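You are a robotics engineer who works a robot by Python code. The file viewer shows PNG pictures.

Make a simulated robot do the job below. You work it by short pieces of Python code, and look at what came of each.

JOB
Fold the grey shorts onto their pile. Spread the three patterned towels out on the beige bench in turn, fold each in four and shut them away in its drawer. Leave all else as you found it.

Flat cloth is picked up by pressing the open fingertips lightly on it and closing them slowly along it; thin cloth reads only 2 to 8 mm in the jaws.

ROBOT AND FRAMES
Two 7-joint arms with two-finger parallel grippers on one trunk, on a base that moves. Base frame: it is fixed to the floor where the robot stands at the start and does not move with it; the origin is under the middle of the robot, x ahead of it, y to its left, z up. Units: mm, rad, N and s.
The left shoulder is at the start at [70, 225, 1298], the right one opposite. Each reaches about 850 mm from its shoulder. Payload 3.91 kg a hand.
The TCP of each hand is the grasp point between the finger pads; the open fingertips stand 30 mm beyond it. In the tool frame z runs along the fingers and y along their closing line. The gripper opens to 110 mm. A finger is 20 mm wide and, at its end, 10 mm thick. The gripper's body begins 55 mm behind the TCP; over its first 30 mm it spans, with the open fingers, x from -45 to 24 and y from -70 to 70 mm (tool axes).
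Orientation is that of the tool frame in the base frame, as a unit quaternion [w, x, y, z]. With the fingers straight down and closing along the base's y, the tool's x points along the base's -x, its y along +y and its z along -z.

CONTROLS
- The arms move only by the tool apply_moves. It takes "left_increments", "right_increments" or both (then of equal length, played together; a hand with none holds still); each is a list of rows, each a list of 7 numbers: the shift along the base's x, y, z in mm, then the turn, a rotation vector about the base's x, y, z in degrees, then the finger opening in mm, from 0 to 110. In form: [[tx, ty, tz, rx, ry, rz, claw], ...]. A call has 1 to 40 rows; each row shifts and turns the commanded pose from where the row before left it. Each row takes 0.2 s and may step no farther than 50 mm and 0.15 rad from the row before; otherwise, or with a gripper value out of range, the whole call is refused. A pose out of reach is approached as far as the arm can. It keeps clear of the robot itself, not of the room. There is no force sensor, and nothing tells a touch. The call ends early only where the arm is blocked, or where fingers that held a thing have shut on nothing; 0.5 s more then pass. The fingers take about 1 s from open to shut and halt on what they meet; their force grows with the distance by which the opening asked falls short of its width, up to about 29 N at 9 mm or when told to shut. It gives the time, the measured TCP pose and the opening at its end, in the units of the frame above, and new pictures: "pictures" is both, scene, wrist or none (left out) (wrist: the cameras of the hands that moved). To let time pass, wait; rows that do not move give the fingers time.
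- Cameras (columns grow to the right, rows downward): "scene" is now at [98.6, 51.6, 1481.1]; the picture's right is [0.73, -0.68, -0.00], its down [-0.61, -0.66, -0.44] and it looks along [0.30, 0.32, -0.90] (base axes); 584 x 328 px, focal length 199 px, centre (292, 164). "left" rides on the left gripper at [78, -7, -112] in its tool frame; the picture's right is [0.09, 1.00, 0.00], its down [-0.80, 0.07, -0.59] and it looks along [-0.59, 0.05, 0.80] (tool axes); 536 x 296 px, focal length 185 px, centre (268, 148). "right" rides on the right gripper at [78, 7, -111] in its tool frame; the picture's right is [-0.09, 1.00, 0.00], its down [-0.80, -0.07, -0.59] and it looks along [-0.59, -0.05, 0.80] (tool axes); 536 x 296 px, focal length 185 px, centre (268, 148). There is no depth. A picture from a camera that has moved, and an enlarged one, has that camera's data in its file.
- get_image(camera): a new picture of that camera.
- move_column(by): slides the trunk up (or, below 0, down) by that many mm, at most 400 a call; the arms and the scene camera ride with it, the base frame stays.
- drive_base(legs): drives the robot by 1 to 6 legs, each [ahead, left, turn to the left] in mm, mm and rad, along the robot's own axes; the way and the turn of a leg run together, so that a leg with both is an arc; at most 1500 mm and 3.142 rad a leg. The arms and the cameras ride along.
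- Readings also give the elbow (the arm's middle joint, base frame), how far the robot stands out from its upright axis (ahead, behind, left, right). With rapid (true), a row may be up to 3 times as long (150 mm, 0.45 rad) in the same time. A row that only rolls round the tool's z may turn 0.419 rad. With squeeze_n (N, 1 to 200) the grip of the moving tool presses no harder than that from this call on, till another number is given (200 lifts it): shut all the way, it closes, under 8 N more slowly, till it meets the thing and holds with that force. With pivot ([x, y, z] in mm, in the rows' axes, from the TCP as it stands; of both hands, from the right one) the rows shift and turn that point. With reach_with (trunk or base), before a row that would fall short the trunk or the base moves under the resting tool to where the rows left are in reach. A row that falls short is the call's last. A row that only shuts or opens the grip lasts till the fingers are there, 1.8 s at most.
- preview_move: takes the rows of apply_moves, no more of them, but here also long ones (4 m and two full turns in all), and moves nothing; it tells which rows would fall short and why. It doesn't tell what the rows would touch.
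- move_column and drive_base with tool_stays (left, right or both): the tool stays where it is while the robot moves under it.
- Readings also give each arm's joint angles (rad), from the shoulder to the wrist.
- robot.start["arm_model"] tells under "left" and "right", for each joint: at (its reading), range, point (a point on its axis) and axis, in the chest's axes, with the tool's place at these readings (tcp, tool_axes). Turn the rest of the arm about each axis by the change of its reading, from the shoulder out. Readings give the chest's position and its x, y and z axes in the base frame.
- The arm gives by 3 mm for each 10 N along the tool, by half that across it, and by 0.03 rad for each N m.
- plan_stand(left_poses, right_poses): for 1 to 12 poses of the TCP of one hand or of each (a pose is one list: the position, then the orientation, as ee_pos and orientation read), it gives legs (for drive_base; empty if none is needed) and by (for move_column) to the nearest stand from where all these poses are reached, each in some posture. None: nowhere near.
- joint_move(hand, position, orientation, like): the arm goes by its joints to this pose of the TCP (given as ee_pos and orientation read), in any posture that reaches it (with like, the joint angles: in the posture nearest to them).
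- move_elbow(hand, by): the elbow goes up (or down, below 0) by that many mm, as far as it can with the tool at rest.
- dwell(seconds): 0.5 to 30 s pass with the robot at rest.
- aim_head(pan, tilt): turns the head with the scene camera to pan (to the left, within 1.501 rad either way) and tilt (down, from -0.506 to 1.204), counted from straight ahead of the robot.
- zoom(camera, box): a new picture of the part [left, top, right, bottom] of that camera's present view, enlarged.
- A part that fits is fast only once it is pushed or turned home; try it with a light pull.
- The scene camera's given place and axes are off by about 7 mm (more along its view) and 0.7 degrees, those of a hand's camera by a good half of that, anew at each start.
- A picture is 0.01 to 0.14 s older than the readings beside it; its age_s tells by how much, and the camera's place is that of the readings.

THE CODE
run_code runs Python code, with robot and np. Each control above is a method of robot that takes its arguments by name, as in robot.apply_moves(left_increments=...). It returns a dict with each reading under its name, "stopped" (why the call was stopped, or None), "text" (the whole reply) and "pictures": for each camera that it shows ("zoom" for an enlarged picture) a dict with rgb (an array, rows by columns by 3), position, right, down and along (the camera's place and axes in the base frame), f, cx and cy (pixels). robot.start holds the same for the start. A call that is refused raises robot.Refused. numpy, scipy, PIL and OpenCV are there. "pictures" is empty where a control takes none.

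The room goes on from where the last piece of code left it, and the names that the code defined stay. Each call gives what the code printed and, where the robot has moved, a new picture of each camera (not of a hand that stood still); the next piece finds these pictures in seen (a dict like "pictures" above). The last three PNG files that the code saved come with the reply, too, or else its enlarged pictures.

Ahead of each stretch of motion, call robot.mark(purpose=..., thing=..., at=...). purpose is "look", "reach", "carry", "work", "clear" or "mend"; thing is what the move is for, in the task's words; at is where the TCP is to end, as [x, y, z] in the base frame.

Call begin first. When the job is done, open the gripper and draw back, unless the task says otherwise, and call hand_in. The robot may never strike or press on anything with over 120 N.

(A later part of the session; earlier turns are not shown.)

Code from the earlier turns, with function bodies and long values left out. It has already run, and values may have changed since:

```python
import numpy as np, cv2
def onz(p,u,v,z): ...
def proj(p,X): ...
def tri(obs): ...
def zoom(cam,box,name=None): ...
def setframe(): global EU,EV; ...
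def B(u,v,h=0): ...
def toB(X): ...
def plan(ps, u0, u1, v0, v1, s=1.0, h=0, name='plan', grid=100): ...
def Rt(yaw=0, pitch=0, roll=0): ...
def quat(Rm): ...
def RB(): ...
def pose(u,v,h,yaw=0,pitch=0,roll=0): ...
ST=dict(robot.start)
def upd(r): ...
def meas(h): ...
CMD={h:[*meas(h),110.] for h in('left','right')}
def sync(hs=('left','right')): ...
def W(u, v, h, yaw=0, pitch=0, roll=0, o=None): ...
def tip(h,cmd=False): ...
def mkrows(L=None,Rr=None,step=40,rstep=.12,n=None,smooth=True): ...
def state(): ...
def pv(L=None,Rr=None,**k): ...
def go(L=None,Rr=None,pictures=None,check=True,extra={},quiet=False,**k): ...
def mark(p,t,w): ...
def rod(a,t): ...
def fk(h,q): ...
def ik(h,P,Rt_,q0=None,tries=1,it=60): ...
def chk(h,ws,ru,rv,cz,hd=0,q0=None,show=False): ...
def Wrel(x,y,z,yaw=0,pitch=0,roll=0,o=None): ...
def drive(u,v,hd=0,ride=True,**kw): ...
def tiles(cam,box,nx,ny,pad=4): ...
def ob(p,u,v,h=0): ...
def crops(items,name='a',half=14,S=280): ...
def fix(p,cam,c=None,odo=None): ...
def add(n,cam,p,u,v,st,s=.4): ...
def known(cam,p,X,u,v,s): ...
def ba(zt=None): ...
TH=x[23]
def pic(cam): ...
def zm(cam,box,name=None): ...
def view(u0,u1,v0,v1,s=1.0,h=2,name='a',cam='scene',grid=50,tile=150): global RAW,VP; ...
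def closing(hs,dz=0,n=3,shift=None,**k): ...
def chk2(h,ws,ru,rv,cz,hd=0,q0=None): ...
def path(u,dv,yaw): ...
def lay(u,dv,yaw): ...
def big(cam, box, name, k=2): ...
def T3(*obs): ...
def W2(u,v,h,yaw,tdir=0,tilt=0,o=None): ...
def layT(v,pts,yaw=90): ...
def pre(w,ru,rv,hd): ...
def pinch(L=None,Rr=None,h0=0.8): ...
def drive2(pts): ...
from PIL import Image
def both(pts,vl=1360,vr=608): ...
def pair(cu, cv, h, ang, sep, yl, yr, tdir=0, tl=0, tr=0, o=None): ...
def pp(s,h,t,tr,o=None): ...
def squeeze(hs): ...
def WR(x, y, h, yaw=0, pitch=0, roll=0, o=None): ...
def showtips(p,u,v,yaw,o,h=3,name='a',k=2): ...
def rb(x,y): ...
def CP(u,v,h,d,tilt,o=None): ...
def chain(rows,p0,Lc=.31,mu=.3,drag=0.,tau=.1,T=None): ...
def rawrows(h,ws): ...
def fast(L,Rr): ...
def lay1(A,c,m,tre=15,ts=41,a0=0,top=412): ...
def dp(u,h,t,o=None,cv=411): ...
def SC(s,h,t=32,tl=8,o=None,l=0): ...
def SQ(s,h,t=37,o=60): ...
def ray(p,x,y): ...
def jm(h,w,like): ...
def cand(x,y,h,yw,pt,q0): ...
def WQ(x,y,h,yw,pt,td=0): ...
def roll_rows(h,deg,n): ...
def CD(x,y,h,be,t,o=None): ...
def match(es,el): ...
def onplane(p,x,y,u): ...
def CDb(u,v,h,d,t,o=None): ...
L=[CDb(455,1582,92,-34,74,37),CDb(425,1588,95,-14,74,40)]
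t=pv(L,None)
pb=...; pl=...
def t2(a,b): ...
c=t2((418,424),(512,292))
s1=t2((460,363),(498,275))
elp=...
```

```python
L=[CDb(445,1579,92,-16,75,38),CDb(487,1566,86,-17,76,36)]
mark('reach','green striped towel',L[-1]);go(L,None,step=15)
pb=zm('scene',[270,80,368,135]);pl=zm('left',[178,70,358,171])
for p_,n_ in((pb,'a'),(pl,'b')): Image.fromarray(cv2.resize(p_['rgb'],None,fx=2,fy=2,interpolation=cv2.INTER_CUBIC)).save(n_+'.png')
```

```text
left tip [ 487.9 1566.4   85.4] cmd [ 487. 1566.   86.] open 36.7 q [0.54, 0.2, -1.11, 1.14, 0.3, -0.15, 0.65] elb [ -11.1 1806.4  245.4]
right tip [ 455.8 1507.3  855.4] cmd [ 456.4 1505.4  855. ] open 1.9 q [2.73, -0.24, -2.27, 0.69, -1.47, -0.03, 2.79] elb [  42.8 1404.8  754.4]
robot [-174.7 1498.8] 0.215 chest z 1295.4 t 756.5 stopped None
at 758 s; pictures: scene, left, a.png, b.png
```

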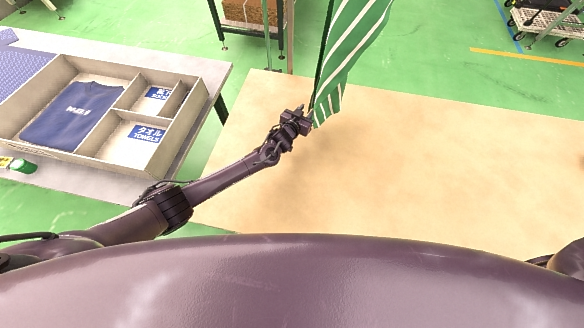

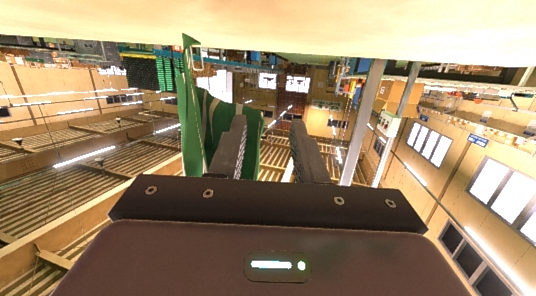

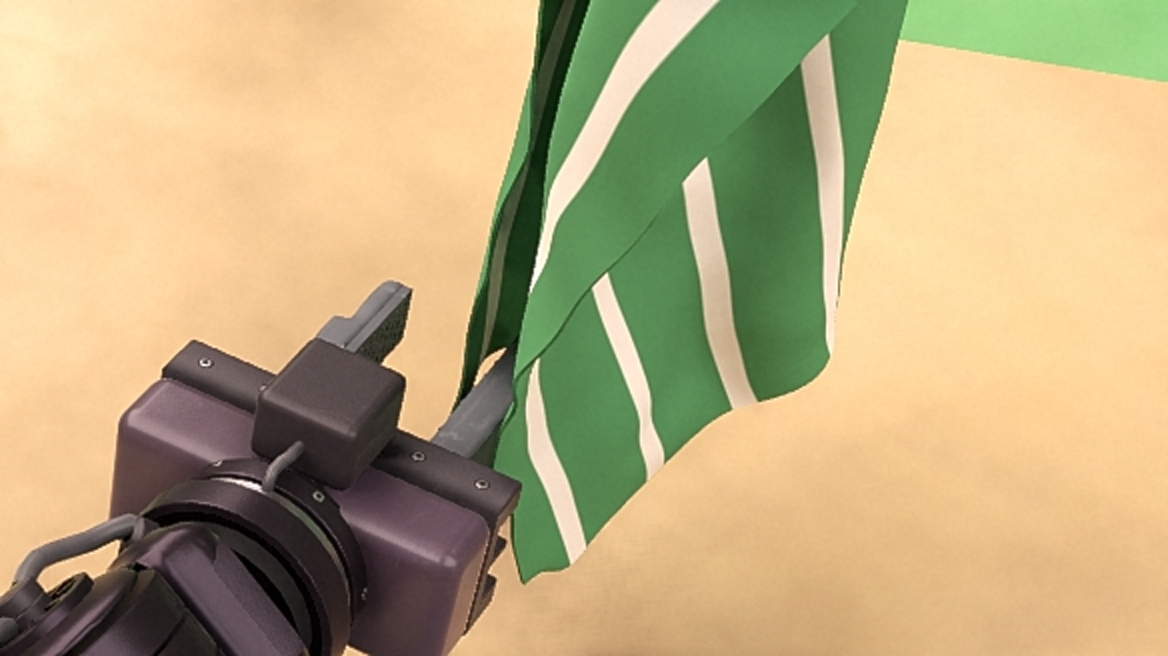

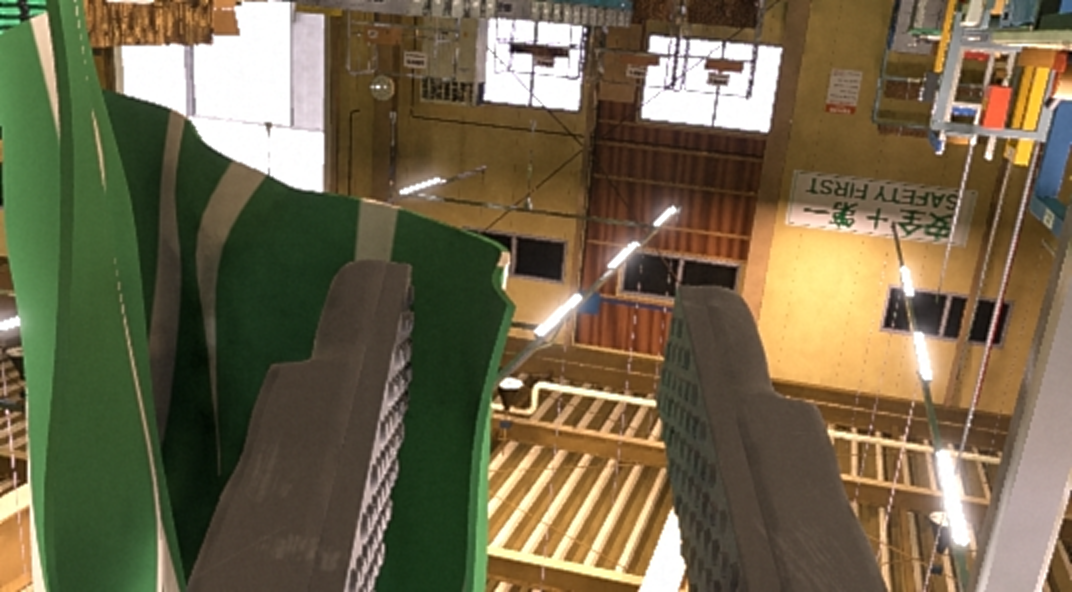

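```python
s1=t2((485,356),(503,258));c=t2((452,412),(513,305));print(s1,c)
Pt,Rt_=CMD['left'][0],CMD['left'][1];d1=Rt_.T@(B(*s1[0])-Pt);dc=Rt_.T@(B(*c[0])-Pt);print(np.round(d1),np.round(dc))
if d1[2]<42:
    upd(robot.apply_moves(left_increments=[[0,0,0,0,0,0,0]]));CMD['left'][2]=0.;state()
    pb=zm('scene',[270,80,368,135],'a');pl=zm('left',[178,70,358,171],'b')
```

```text
(array([ 493., 1559.,   74.]), array([0.8, 0.8])) (array([ 467., 1567.,   74.]), array([2.1, 2.1]))
[10. -5. 40.] [16. -5. 14.]
left tip [ 487.8 1566.4   85.1] cmd [ 487. 1566.   86.] open 1.9 q [0.53, 0.2, -1.11, 1.14, 0.3, -0.16, 0.65] elb [ -11.1 1806.4  245.4]
right tip [ 456.4 1507.1  855.1] cmd [ 456.4 1505.4  855. ] open 1.9 q [2.72, -0.24, -2.27, 0.69, -1.47, -0.03, 2.79] elb [  42.8 1404.8  754.4]
robot [-174.7 1498.8] 0.215 chest z 1295.4 t 759.0 stopped None
at 760 s; pictures: scene, left, a.png, b.png
```

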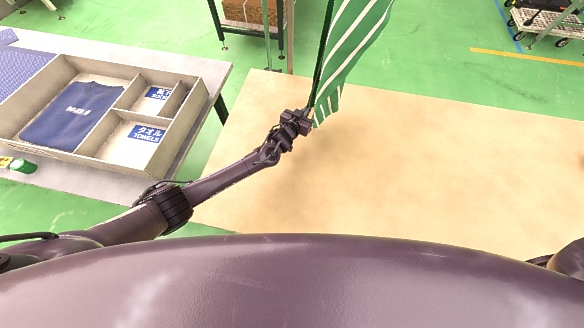

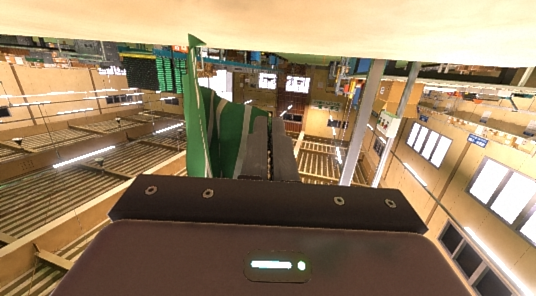

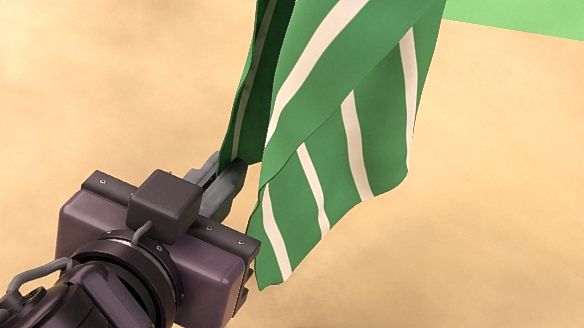

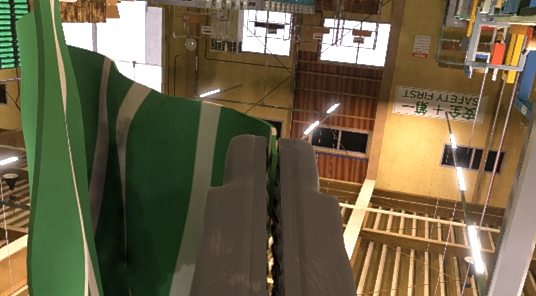

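```python
mark('carry','green striped towel',W(414,857,855));drive(-206,985,0)
hd=float(np.degrees(ST['robot x, y, heading'][2]-TH))
def spreadpath(yr_end=-45):
    L=[];Rr=[]
    for th,cx,cy,ch,yl,tl,al,yr,tr,ar,hl in((70,630,-80,475,345,72,-22,-10,78,-22,380),(45,620,-50,470,320,64,-12,-22,68,-10,378),(20,620,-15,440,292,54,-4,-35,57,-2,378),(0,630,0,410,270,48,0,yr_end,48,0,382)):
        c,s=np.cos(np.radians(th)),np.sin(np.radians(th))
        L.append(WQ(cx,cy+hl*c,ch-hl*s,yl,tl,al));Rr.append(WQ(cx,cy-hl*c,ch+hl*s,yr,tr,ar))
    return L,Rr
L,Rr=spreadpath();t=pv(L,Rr)
```

```text
left tip [460.9 911.2  85.4] cmd [460.9 911.2  85.4] open 1.9 q [0.53, 0.2, -1.11, 1.15, 0.3, -0.16, 0.65] elb [  17.8 1244.7  245.4]
right tip [418.6 859.  855.2] cmd [418.6 859.  855.2] open 1.9 q [2.72, -0.24, -2.27, 0.69, -1.47, -0.03, 2.79] elb [ -6.9 840.2 754.4]
robot [-206.   975.8] 0.015 chest z 1295.4 t 763.5 stopped None
18 rows: every row is in reach
at 764 s; pictures: scene, right, left
```

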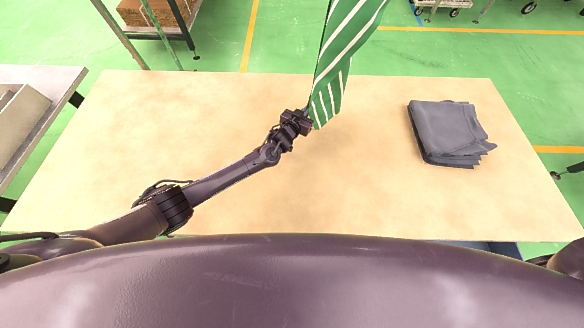

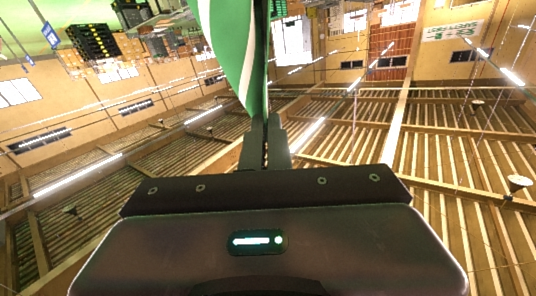

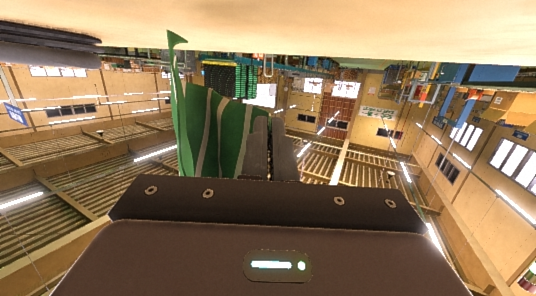

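```python
vl,vr=1368,602
best=None
for ye in(-70,-60,-52,-45):
    L,Rr=spreadpath(ye)
    pts=[(505,365,46),(425,255,38),(315,140,30),(200,58,27),(150,30,26)]
    L2=[W(u,vl,h,270,p) for u,h,p in pts];R2=[W(u,vr,h,ye-d_,p) for (u,h,p),d_ in zip(pts,(0,3,8,12,15))]
    print(ye,end=' ');t=pv(L+L2,Rr+R2,step=48)
    if 'fall short' not in t: best=ye;break
if best is not None:
    mark('work','green striped towel',Rr[-1]);go(L,Rr,step=40)
    pb=big('scene',[60,0,530,180],'a',k=4)
```

```text
-70 34 rows: every row is in reach
left tip [ 419.  1368.4  410. ] cmd [ 418.3 1367.1  410. ] open 1.9 q [1.21, 1.21, -0.71, 1.74, -1.31, -0.39, 0.3] elb [ -28.9 1478.8  469.4]
right tip [431.2 604.  409.8] cmd [429.6 603.1 410. ] open 1.9 q [0.98, 1.04, -0.34, 1.7, -1.47, -0.54, 3.02] elb [ 10.3 497.6 425.4]
robot [-206.   975.7] 0.016 chest z 1295.4 t 773.7 stopped None
at 774 s; pictures: scene, right, left, a.png
```

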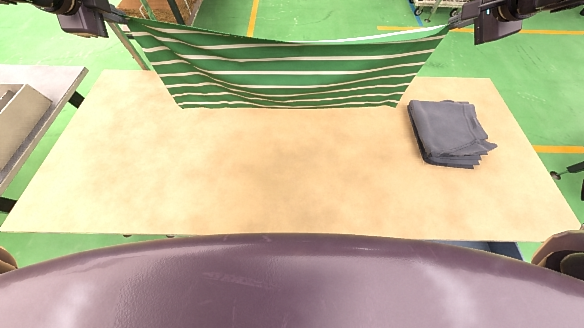

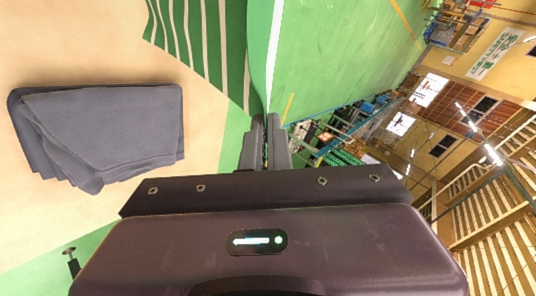

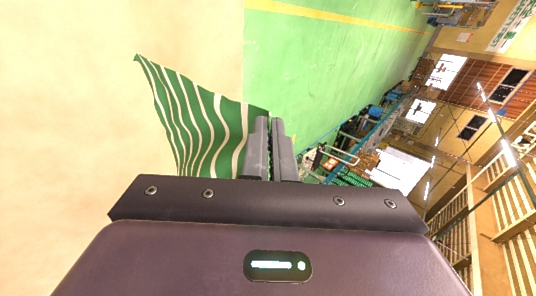

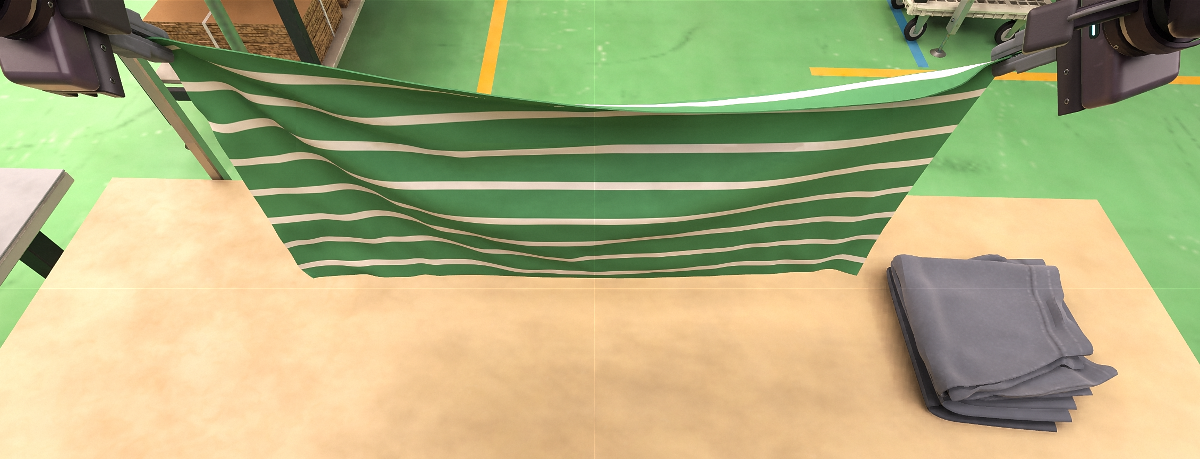

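```python
vl,vr=1372,599
L=[W(545,vl,372,270,50)];Rr=[W(545,vr,372,-70,50)]
pts=[(500,312,46),(430,245,38),(315,135,30),(205,56,27),(150,30,26)]
L2=[W(u,vl,h,270,p) for u,h,p in pts];R2=[W(u,vr,h,-70-d_,p) for (u,h,p),d_ in zip(pts,(0,2,6,10,12))]
t=pv(L+L2,Rr+R2)
if 'fall short' not in t:
    mark('work','green striped towel',Rr[-1]);go(L,Rr,step=30)
    pb=big('scene',[110,0,470,120],'a',k=4);pl=zm('left',[100,30,300,190],'b');pr=zm('right',[110,0,290,130],'c')
```

```text
21 rows: every row is in reach
left tip [ 545.9 1373.3  371.1] cmd [ 545. 1372.  372.] open 1.9 q [1.28, 0.89, -0.83, 1.2, -1.05, -0.45, -0.08] elb [  52.7 1427.5  454.4]
right tip [547.  600.6 370.4] cmd [545. 599. 372.] open 1.9 q [1.12, 0.83, -0.55, 1.25, -1.11, -0.62, 2.64] elb [ 66.1 539.8 422.4]
robot [-206.   975.8] 0.016 chest z 1296.2 t 776.4 stopped None
at 779 s; pictures: scene, right, left, a.png, b.png, c.png
```

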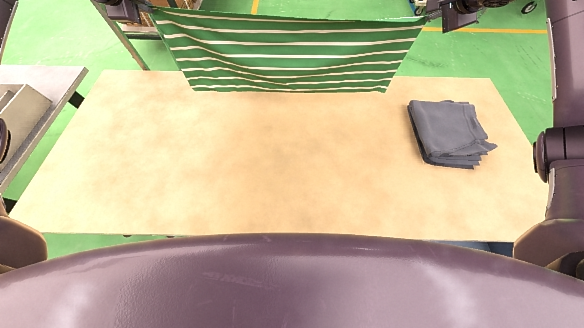

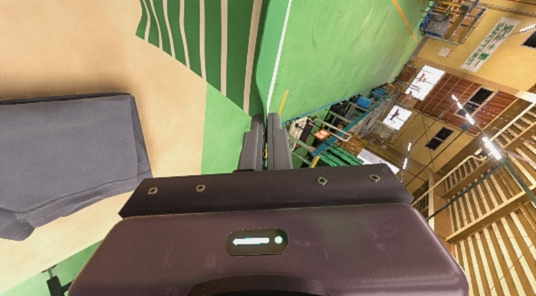

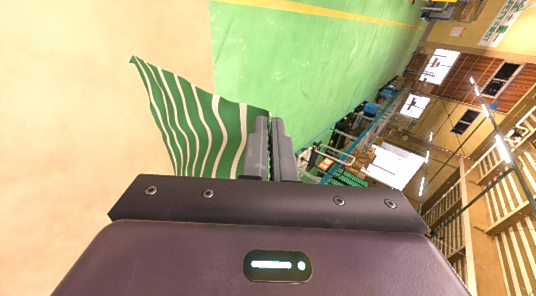

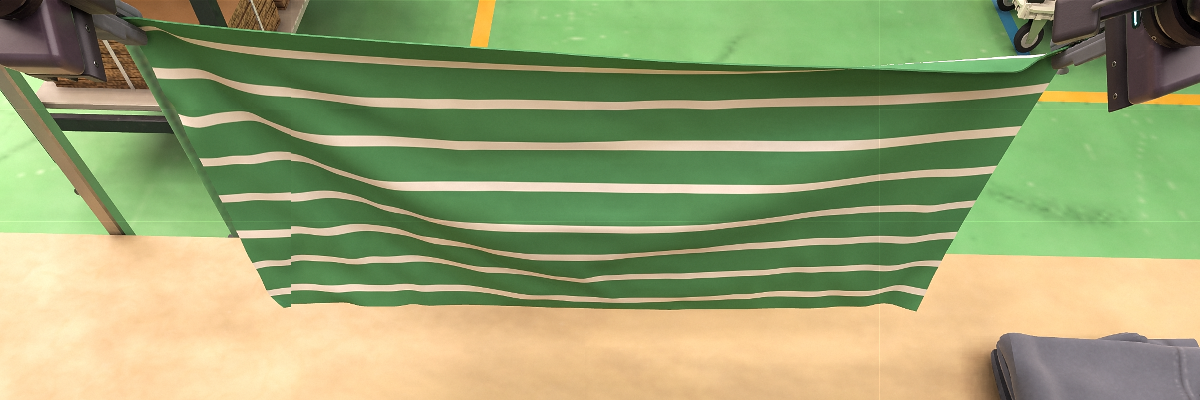

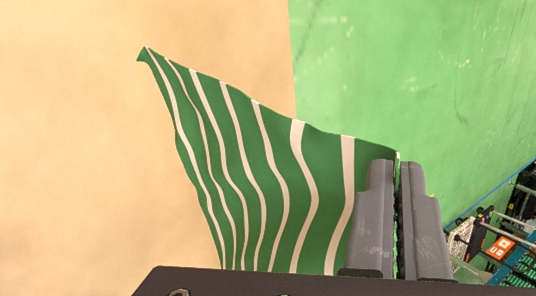

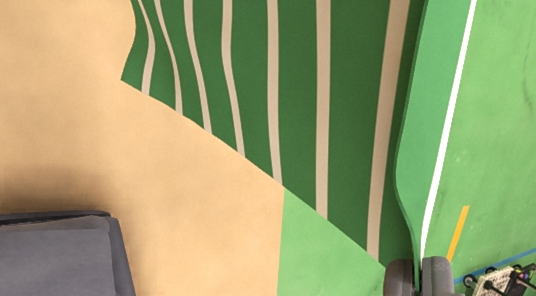

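```python
vl,vr=1373,598
pts=[(480,305,46),(405,240,38),(300,135,30),(200,56,27),(152,30,26)]
L2=[W(u,vl,h,270,p) for u,h,p in pts];R2=[W(u,vr,h,-70-d_,p) for (u,h,p),d_ in zip(pts,(0,2,6,10,12))]
mark('work','green striped towel',R2[-1]);go(L2,R2,step=[48,44,40,36,28])
view(50,480,540,1440,s=1.3,name='a');
```

```text
left tip [ 151.3 1374.1   30. ] cmd [ 152. 1373.   30.] open 1.9 q [0.31, 1.65, -1.21, 2.07, -0.23, -0.41, 0.11] elb [-139.5 1502.5  502.4]
right tip [154.1 599.5  29. ] cmd [152. 598.  30.] open 1.9 q [-0.78, 0.77, 0.37, 2.08, -0.75, -0.65, 2.59] elb [-265.2  536.   333.4]
robot [-206.   975.8] 0.016 chest z 1295.4 t 783.5 stopped None
at 784 s; pictures: scene, right, left, a.png
```

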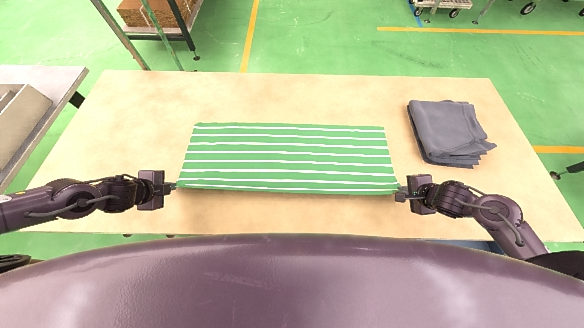

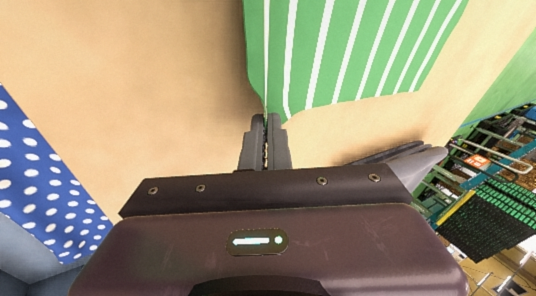

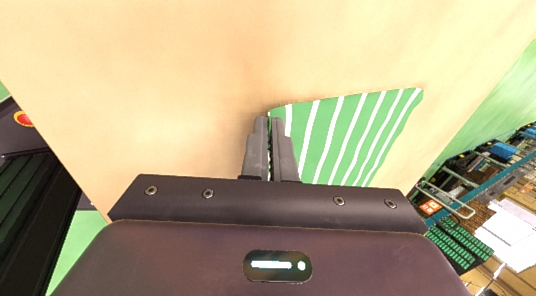

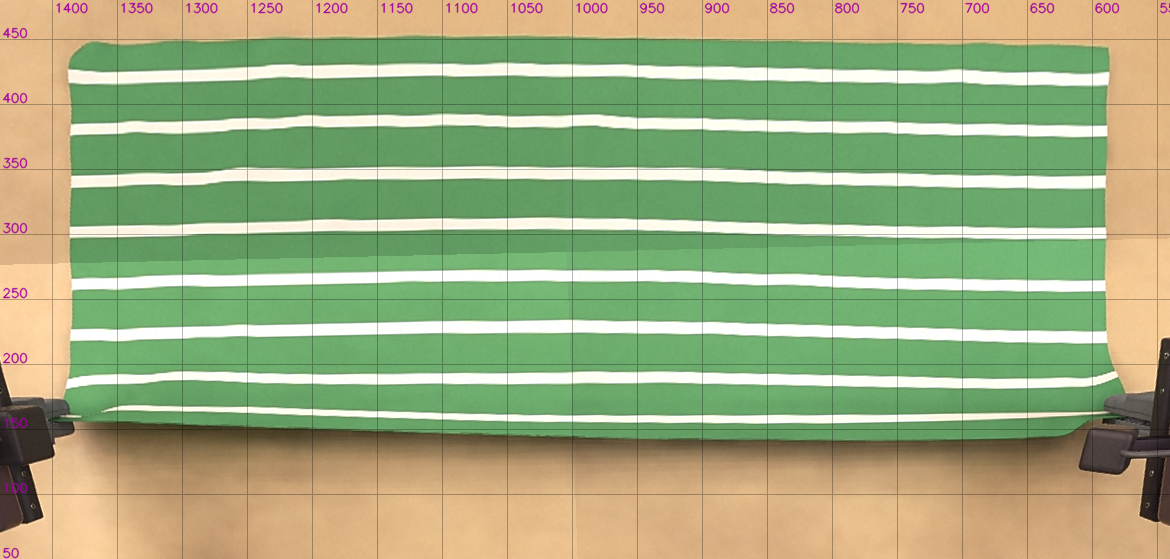

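```python
L=[W(128,vl,18,270,26),W(112,vl,9,270,25)];Rr=[W(128,vr,18,-82,26),W(112,vr,9,-82,25)]
L2=[W(110,vl+2,9,270,25,0,16),W(100,vl+32,14,266,20,0,42),W(108,vl+36,80,255,12,0,44)]
R2=[W(110,vr-2,9,-82,25,0,16),W(100,vr-32,14,-78,20,0,42),W(112,vr-34,80,-68,12,0,44)]
t=pv(L+L2,Rr+R2)
if 'fall short' not in t:
    mark('work','green striped towel',Rr[-1]);go(L,Rr,step=14,quiet=True)
    mark('clear','green striped towel',R2[-1]);go(L2,R2,n=[3,3,3])
    view(50,480,540,1440,s=1.3,name='a');
```

```text
6 rows: every row is in reach
left tip [ 107.8 1410.5   80.4] cmd [ 108. 1409.   80.] open 45.1 q [0.41, 1.81, -1.09, 2.13, -0.69, -0.19, 0.02] elb [-158.7 1496.6  550.4]
right tip [113.2 564.8  79.4] cmd [112. 564.  80.] open 44.9 q [-0.77, 0.96, 0.59, 2.11, -1.32, -0.52, 2.8] elb [-231.2  496.8  369.4]
robot [-206.   975.7] 0.016 chest z 1294.9 t 793.3 stopped None
at 793 s; pictures: scene, right, left, a.png
```

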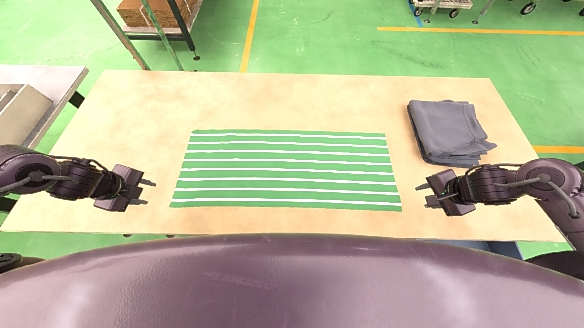

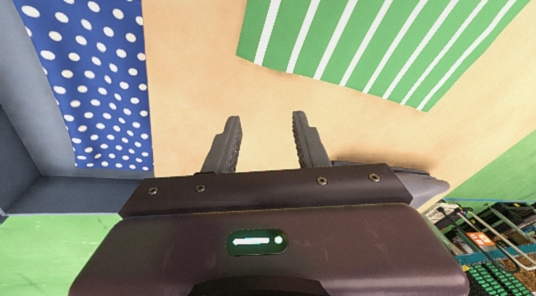

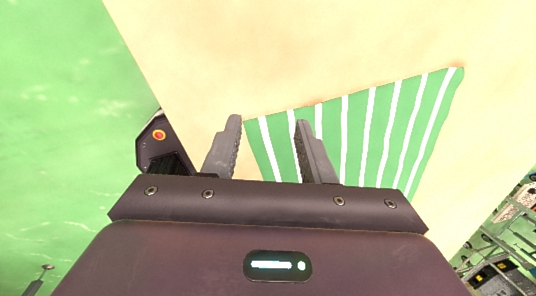

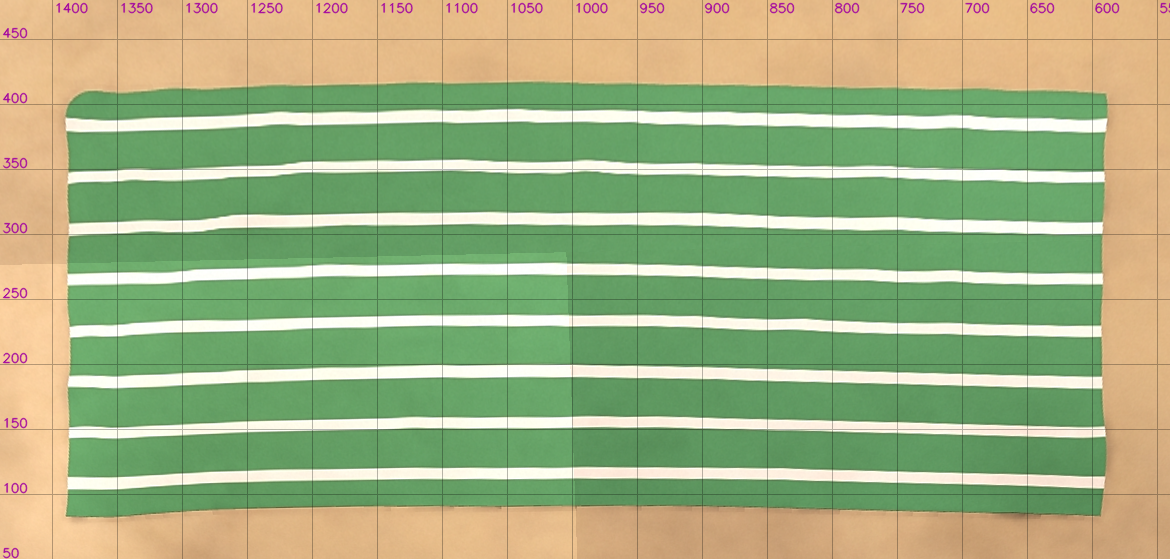

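```python
SEP=297;A=52;P1,P2,s0,e=lay1(A,(296,936),(254,989.5),top=414)
L=[W(270,1220,90,215,10,0,40),W(397,1000,42,183,10,0,40)]
t=pv(L+[W(402,989,2,180,10,0,40)]+[p[0] for p in P1],None,rstep=.145,step=48)
for nm,w in(('180',[W(130,700,95,20,6,0,40),W(112,860,75,110,3,0,40),W(106,980,40,180,0,0,40)]),('180 roll',[W(160,700,110,20,6,20,40),W(125,860,85,110,3,15,40),W(106,980,40,180,0,0,40)])):
    print(nm,end=' ');pv(None,w+[W(106,990,1,180,0,0,40)],rstep=.145,step=48)
```

```text
28 rows: every row is in reach
180 32 rows: right hand would fall short: row 19, 20, 21, 22, 23, 24, 25, 26, 27, 28, 29, 30, 31, 32 (row 19: joint 1, 2 at its end (1 is at the shoulder); short by 14.0 mm and 0.122 rad; another posture of the arm reaches the last pose; with reach_with the robot looks for a place from which the rows are in reach)
180 roll 32 rows: right hand would fall short: row 23, 24, 25, 26, 27, 28, 29, 30, 31, 32 (row 23: joint 1, 2 at its end (1 is at the shoulder); short by 12.0 mm and 0.087 rad; another posture of the arm reaches the last pose; with reach_with the robot looks for a place from which the rows are in reach)
at 793 s; pictures: scene
```

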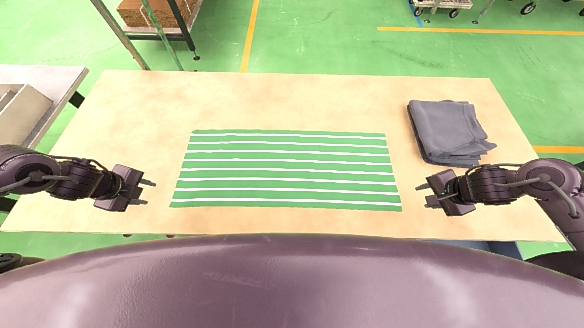

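```python
mark('reach','green striped towel',W(106,990,1,180))
for w,lk in((W(108,965,80,180,0,0,40),[1.45,0.3,-2.0,1.95,-1.2,-0.25,0.1]),(W(130,800,110,150,0,0,40),[1.5,0.8,-1.9,2.15,-1.2,-0.25,0.2])):
    try: jm('right',w,lk);break
    except robot.Refused as ex: print(ex)
L=[W(270,1220,90,215,10,0,40),W(397,1000,42,183,10,0,40)]
Rr=[W(107,978,62,180,0,0,40),W(106,989,34,180,0,0,40)]
t=pv(L+[W(402,989,2,180,10,0,40)]+[p[0] for p in P1],Rr+[W(106,990,1,180,0,0,40)]+[p[1] for p in P1])
```

```text
left tip [ 108.  1411.2   80. ] cmd [ 108. 1409.   80.] open 45.1 q [0.41, 1.82, -1.09, 2.13, -0.68, -0.2, 0.02] elb [-158.7 1496.6  551.4]
right tip [108.3 965.2  79.8] cmd [108.3 965.2  79.8] open 44.9 q [1.47, 0.26, -1.91, 1.98, -1.26, -0.23, 0.14] elb [159.3 695.5 461.4]
robot [-206.   975.8] 0.016 chest z 1294.9 t 798.3 stopped None
32 rows: every row is in reach
at 798 s; pictures: scene, right
```

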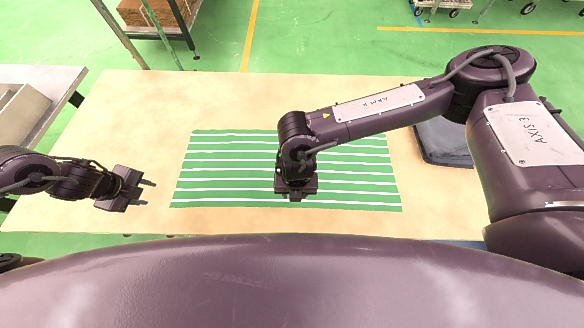

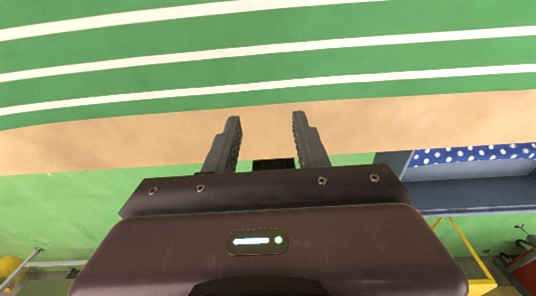

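```python
mark('reach','green striped towel',W(402,989,2,180,10));go(L,Rr,quiet=True)
pinch(L=(402,989.5,180,40,10),Rr=(105,990,180,40),h0=0.9)
view(50,480,540,1440,s=1.3,name='a');
```

```text
left tip [402.4 989.1   4.4] cmd [402.  989.5   2.3] open 2.6 q [1.22, -0.09, -1.69, 0.57, -1.09, -0.23, -0.94] elb [ 138.2 1158.5  393.4]
right tip [104.4 990.4   2.9] cmd [105.  990.    0.9] open 2.7 q [1.34, 0.12, -2.04, 1.75, -1.12, -0.31, 0.06] elb [156.1 736.6 420.4]
robot [-206.   975.8] 0.016 chest z 1295.8 t 808.3 stopped None
at 808 s; pictures: scene, right, left, a.png
```

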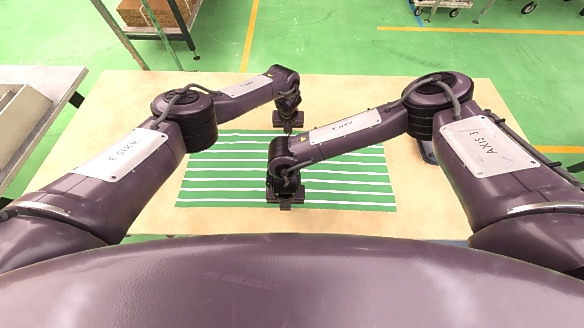

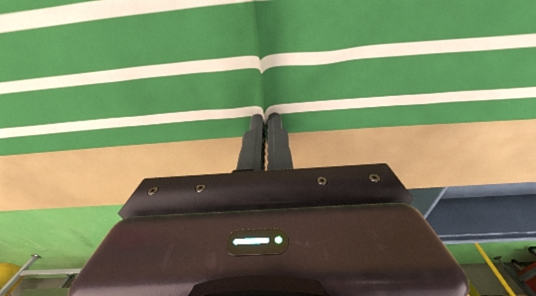

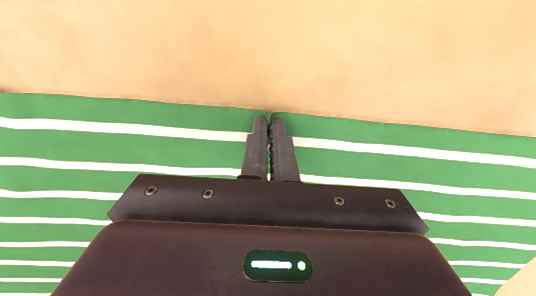

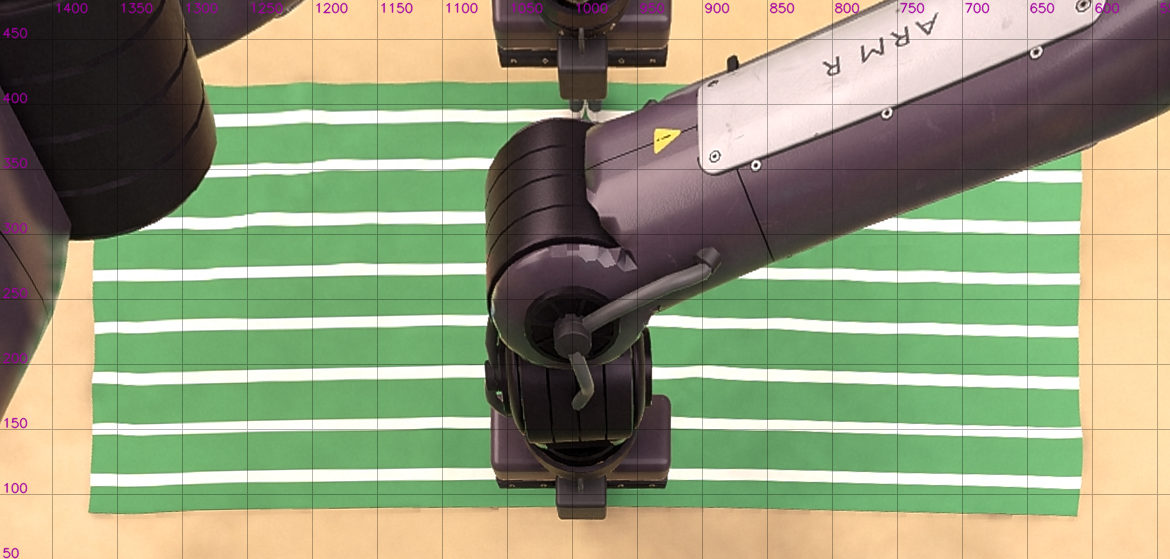

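```python
SEP=297.5;P1,P2,s0,e=lay1(A,(296,936),(253,990),top=414)
P1[0]=pair(258,989,70,0,SEP,180,180,0,11,2)
t=pv([p[0] for p in P1+P2],[p[1] for p in P1+P2])
if 'fall short' not in t:
    mark('work','green striped towel',P1[-1][1]);go([p[0] for p in P1],[p[1] for p in P1],step=36)
    pl=zm('left',[110,20,310,200],'a');pr=zm('right',[130,0,330,130],'b');ps=zm('scene',[280,80,400,150],'c')
```

```text
34 rows: every row is in reach
left tip [553.  924.6 413.9] cmd [553.1 923.9 414. ] open 2.6 q [1.74, -0.04, -1.23, 0.51, -1.17, -0.1, -0.18] elb [ 153.  1174.2  555.4]
right tip [370.6 690.3 413.9] cmd [369.9 689.5 414. ] open 2.7 q [2.56, 0.57, -2.37, 1.74, -1.32, 0.22, -1.52] elb [ 24.2 603.7 706.4]
robot [-206.   975.8] 0.016 chest z 1295.5 t 813.3 stopped None
at 816 s; pictures: scene, right, left, a.png, b.png, c.png
```

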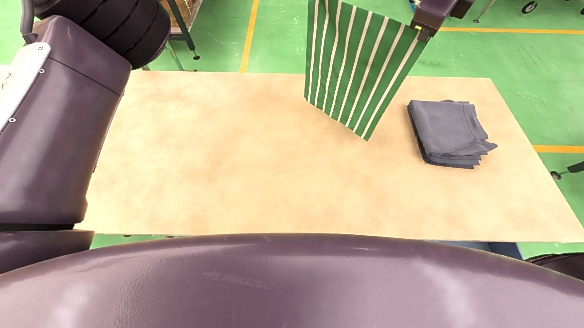

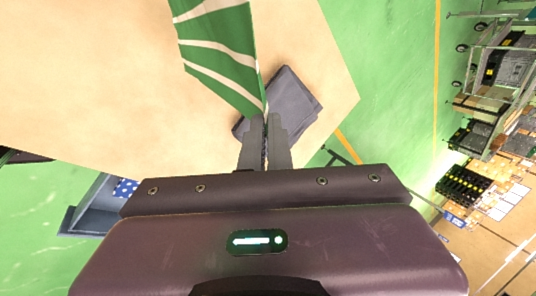

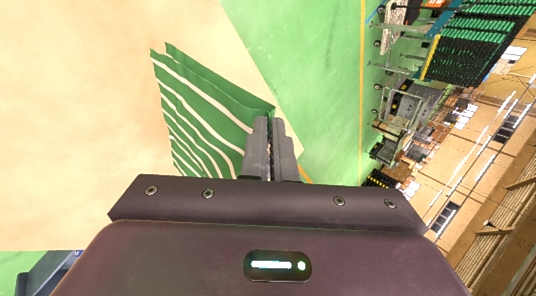

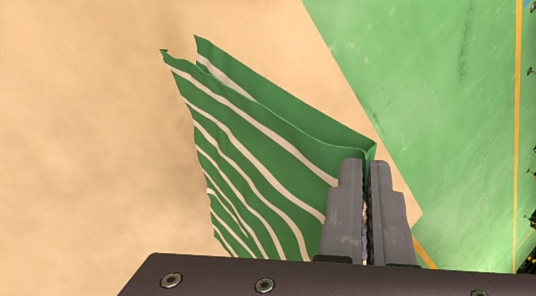

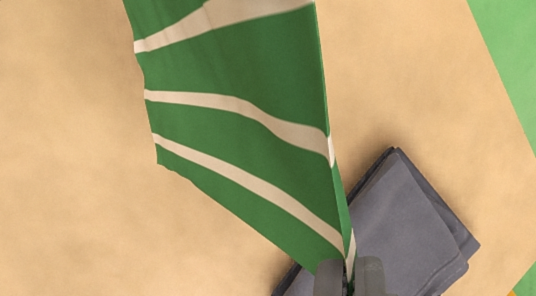

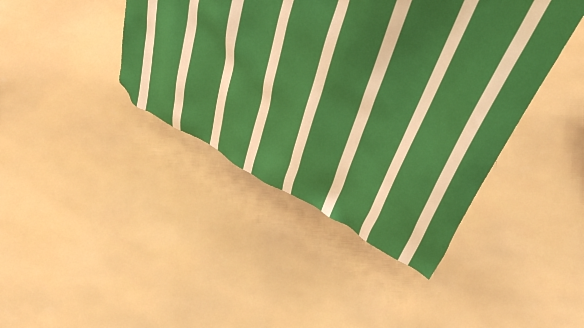

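```python
mark('work','green striped towel',P2[-1][1]);go([p[0] for p in P2[:-1]],[p[1] for p in P2[:-1]],step=32)
view(0,620,630,1290,s=1.5,name='a');pl=zm('left',[268,40,518,180],'b')
```

```text
left tip [ 245.7 1164.4   33.5] cmd [ 248.1 1162.2   34. ] open 2.6 q [0.81, 1.06, -1.35, 1.9, -0.77, -0.45, -0.17] elb [ -23.7 1455.6  388.4]
right tip [ 64.4 929.9  34.7] cmd [ 64.9 927.8  34. ] open 2.7 q [1.59, -0.12, -2.27, 2.05, -1.17, -0.38, -0.31] elb [162.  807.6 490.4]
robot [-206.   975.8] 0.016 chest z 1295.5 t 821.4 stopped None
at 822 s; pictures: scene, right, left, a.png, b.png
```

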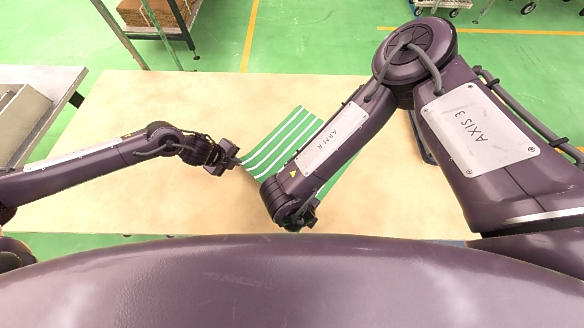

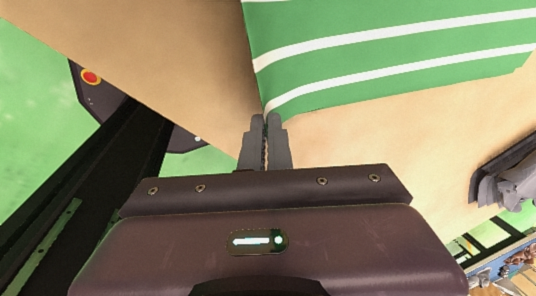

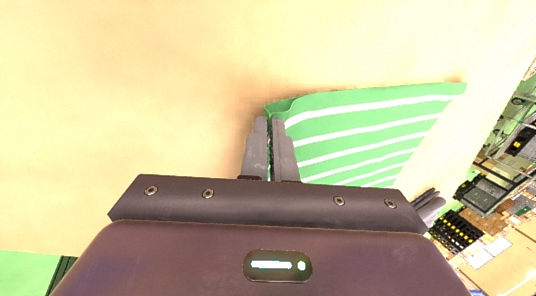

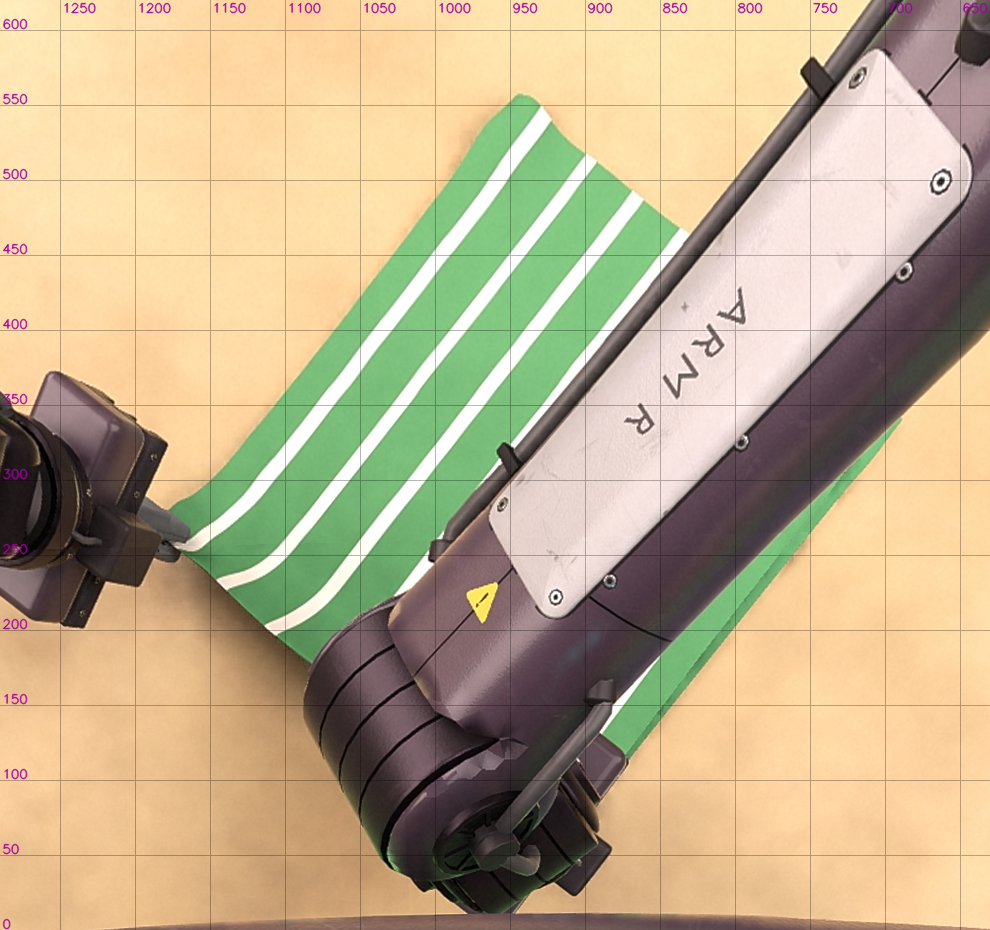

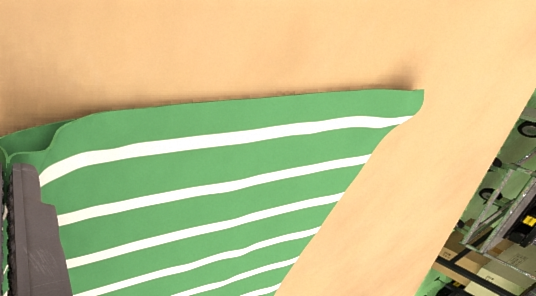

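```python
state()
Pa=[pp(392,10,24,14)]
Pb=[pp(394,10,24,14,16),pp(404,26,22,10,30),pp(398,70,15,6,36)]
L3=W(188,1166,110,-90,0,0,56);R3=W(288,751,120,180,6,0,56)
t=pv([p[0] for p in Pa+Pb]+[L3],[p[1] for p in Pa+Pb]+[R3])
p=pic('scene');Image.fromarray(p['rgb']).resize((1168,656),Image.LANCZOS).save('s.png')
```

```text
left tip [ 245.7 1164.4   33.5] cmd [ 248.1 1162.2   34. ] open 2.6 q [0.81, 1.06, -1.35, 1.9, -0.77, -0.45, -0.17] elb [ -23.7 1455.6  388.4]
right tip [ 64.4 929.9  34.7] cmd [ 64.9 927.8  34. ] open 2.7 q [1.59, -0.12, -2.27, 2.05, -1.17, -0.38, -0.31] elb [162.  807.6 490.4]
robot [-206.   975.8] 0.016 chest z 1295.5 t 821.4 stopped None
16 rows: every row is in reach
at 822 s; pictures: scene, s.png
```

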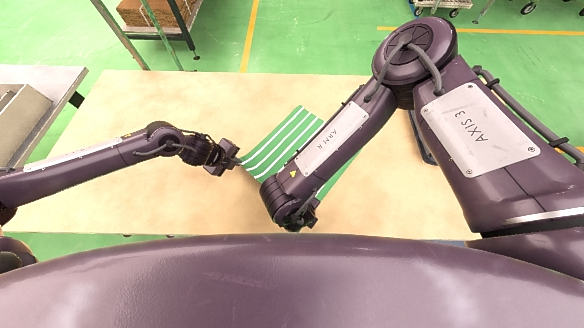

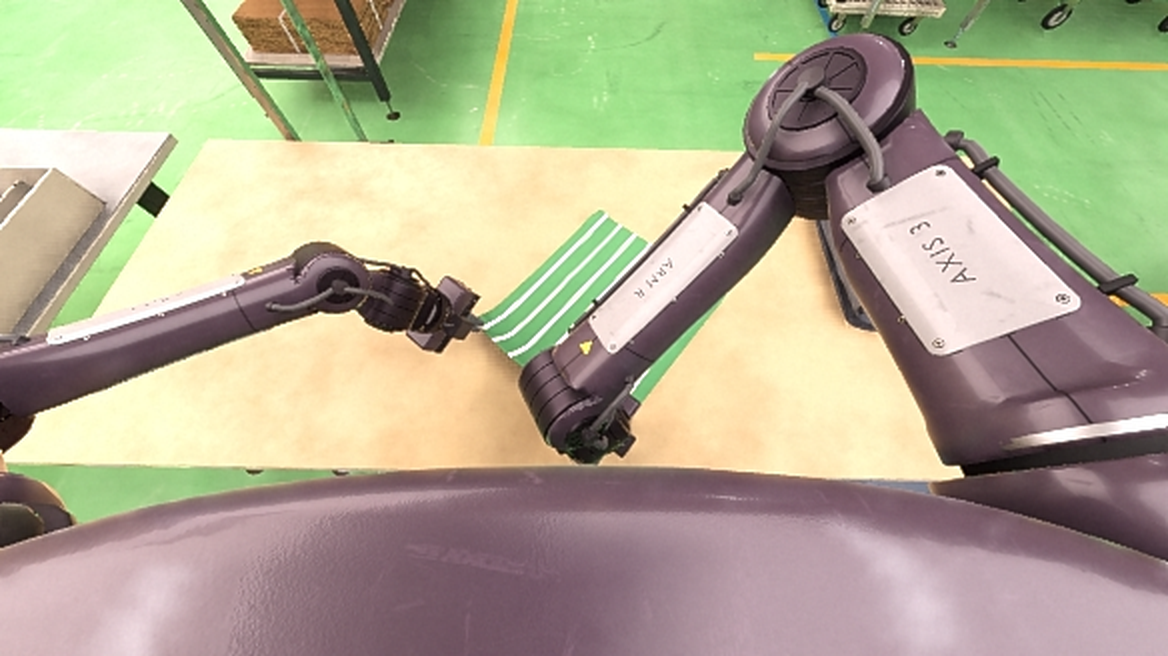

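```python
mark('work','green striped towel',Pa[-1][1]);go([p[0] for p in Pa],[p[1] for p in Pa],step=14,quiet=True)
mark('clear','green striped towel',R3);go([p[0] for p in Pb]+[L3],[p[1] for p in Pb]+[R3],n=[3,2,2,None],rstep=.14)
view(0,620,630,1290,s=1.5,name='a');pr=zm('right',[180,0,380,130],'b')
```

```text
left tip [ 188.7 1166.3  109.9] cmd [ 188. 1166.  110.] open 54.6 q [1.29, 0.86, -1.56, 1.98, -1.46, -0.25, 1.08] elb [  58.5 1419.4  440.4]
right tip [288.4 751.1 119.4] cmd [288. 751. 120.] open 54.7 q [1.77, 0.81, -2.12, 1.79, -1.08, -0.04, -0.6] elb [ 87.  549.5 531.4]
robot [-206.   975.8] 0.016 chest z 1295.8 t 828.3 stopped None
at 828 s; pictures: scene, right, left, a.png, b.png
```

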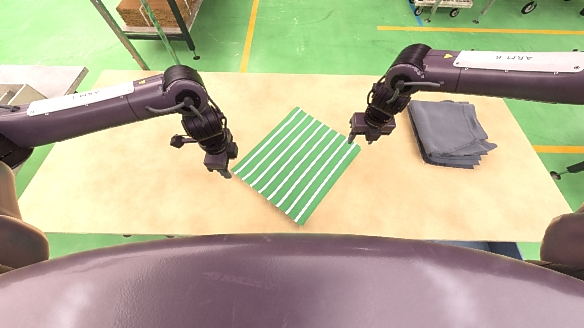

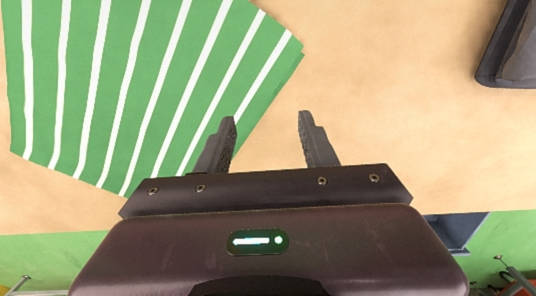

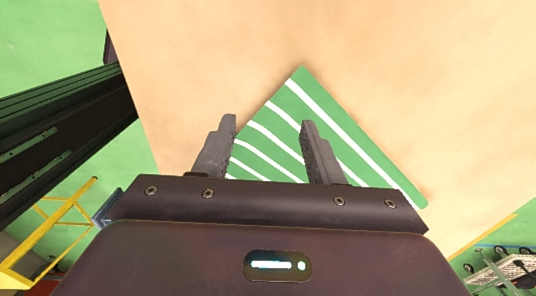

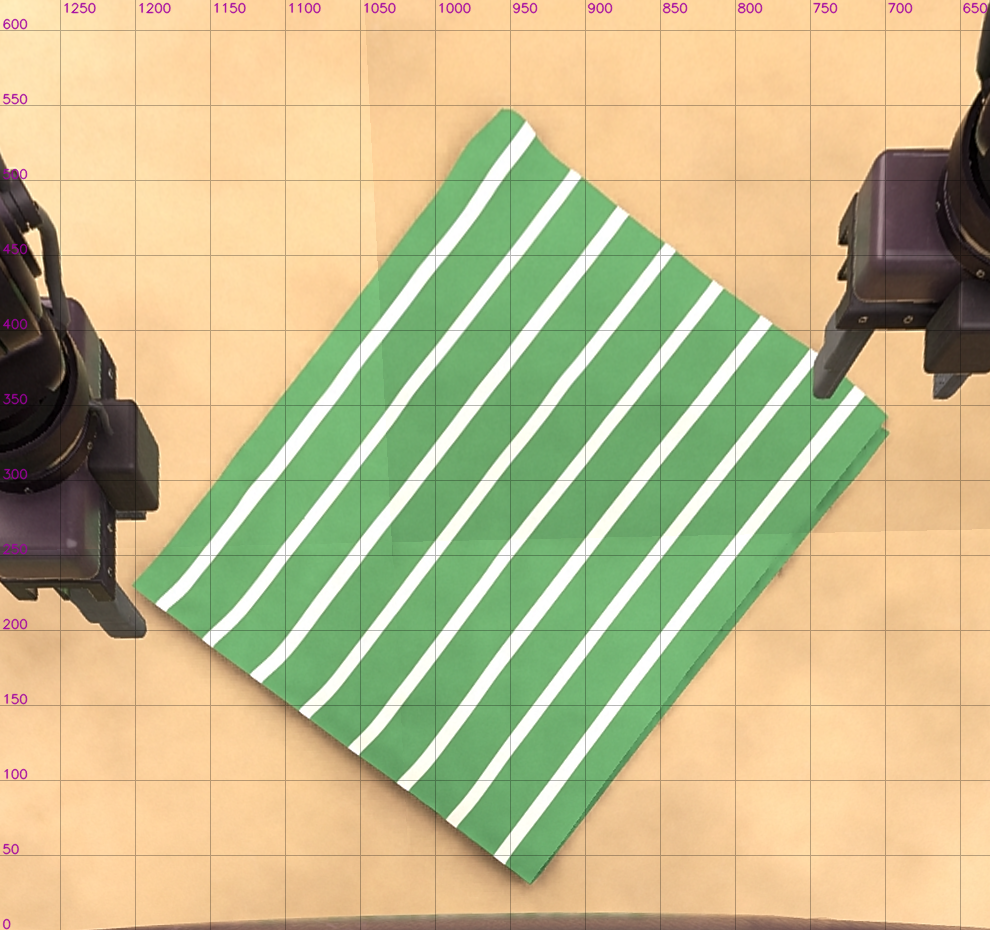

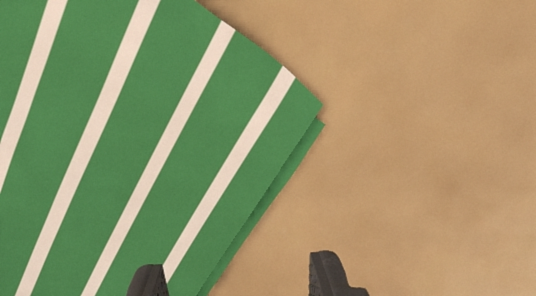

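```python
L=[W2(149,1056,40,-38.5,0,0,60),W2(148,1056,13,-38.5,0,0,60),W2(148,1056,2.2,-38.5,0,0,60)]
Rr=[W2(416,841,40,141.5,-39,4,60),W2(417,841.5,13,141.5,-39,4,60),W2(417,841.5,2.4,141.5,-39,4,60)]
mark('reach','green striped towel',Rr[-1]);go(L,Rr,step=[40,27,5],rstep=.14)
squeeze(['left','right'])
pl=zm('left',[148,20,388,152],'a');pr=zm('right',[148,20,388,152],'b')
```

```text
left tip [ 148.5 1056.5    3.4] cmd [ 148.  1056.     2.2] open 57.6 q [1.26, 0.46, -1.9, 1.8, -1.17, -0.38, 2.19] elb [ 119.2 1322.9  405.3]
right tip [418.5 842.9   4.2] cmd [417.  841.5   2.4] open 56.8 q [1.35, 0.07, -2.07, 0.59, -1.07, 0.21, -0.22] elb [157.2 754.7 421.4]
robot [-206.   975.8] 0.016 chest z 1294.9 t 831.4 stopped None
left tip [ 148.8 1056.9    3.5] cmd [ 148.  1056.     2.2] open 11.1 q [1.27, 0.46, -1.91, 1.8, -1.16, -0.37, 2.19] elb [ 120.1 1321.8  408.4]
right tip [418.5 842.9   4.2] cmd [417.  841.5   2.4] open 4.2 q [1.35, 0.06, -2.07, 0.59, -1.07, 0.21, -0.22] elb [157.2 754.7 420.4]
robot [-206.   975.8] 0.016 chest z 1295.0 t 837.7 stopped None
at 838 s; pictures: scene, right, left, a.png, b.png
```

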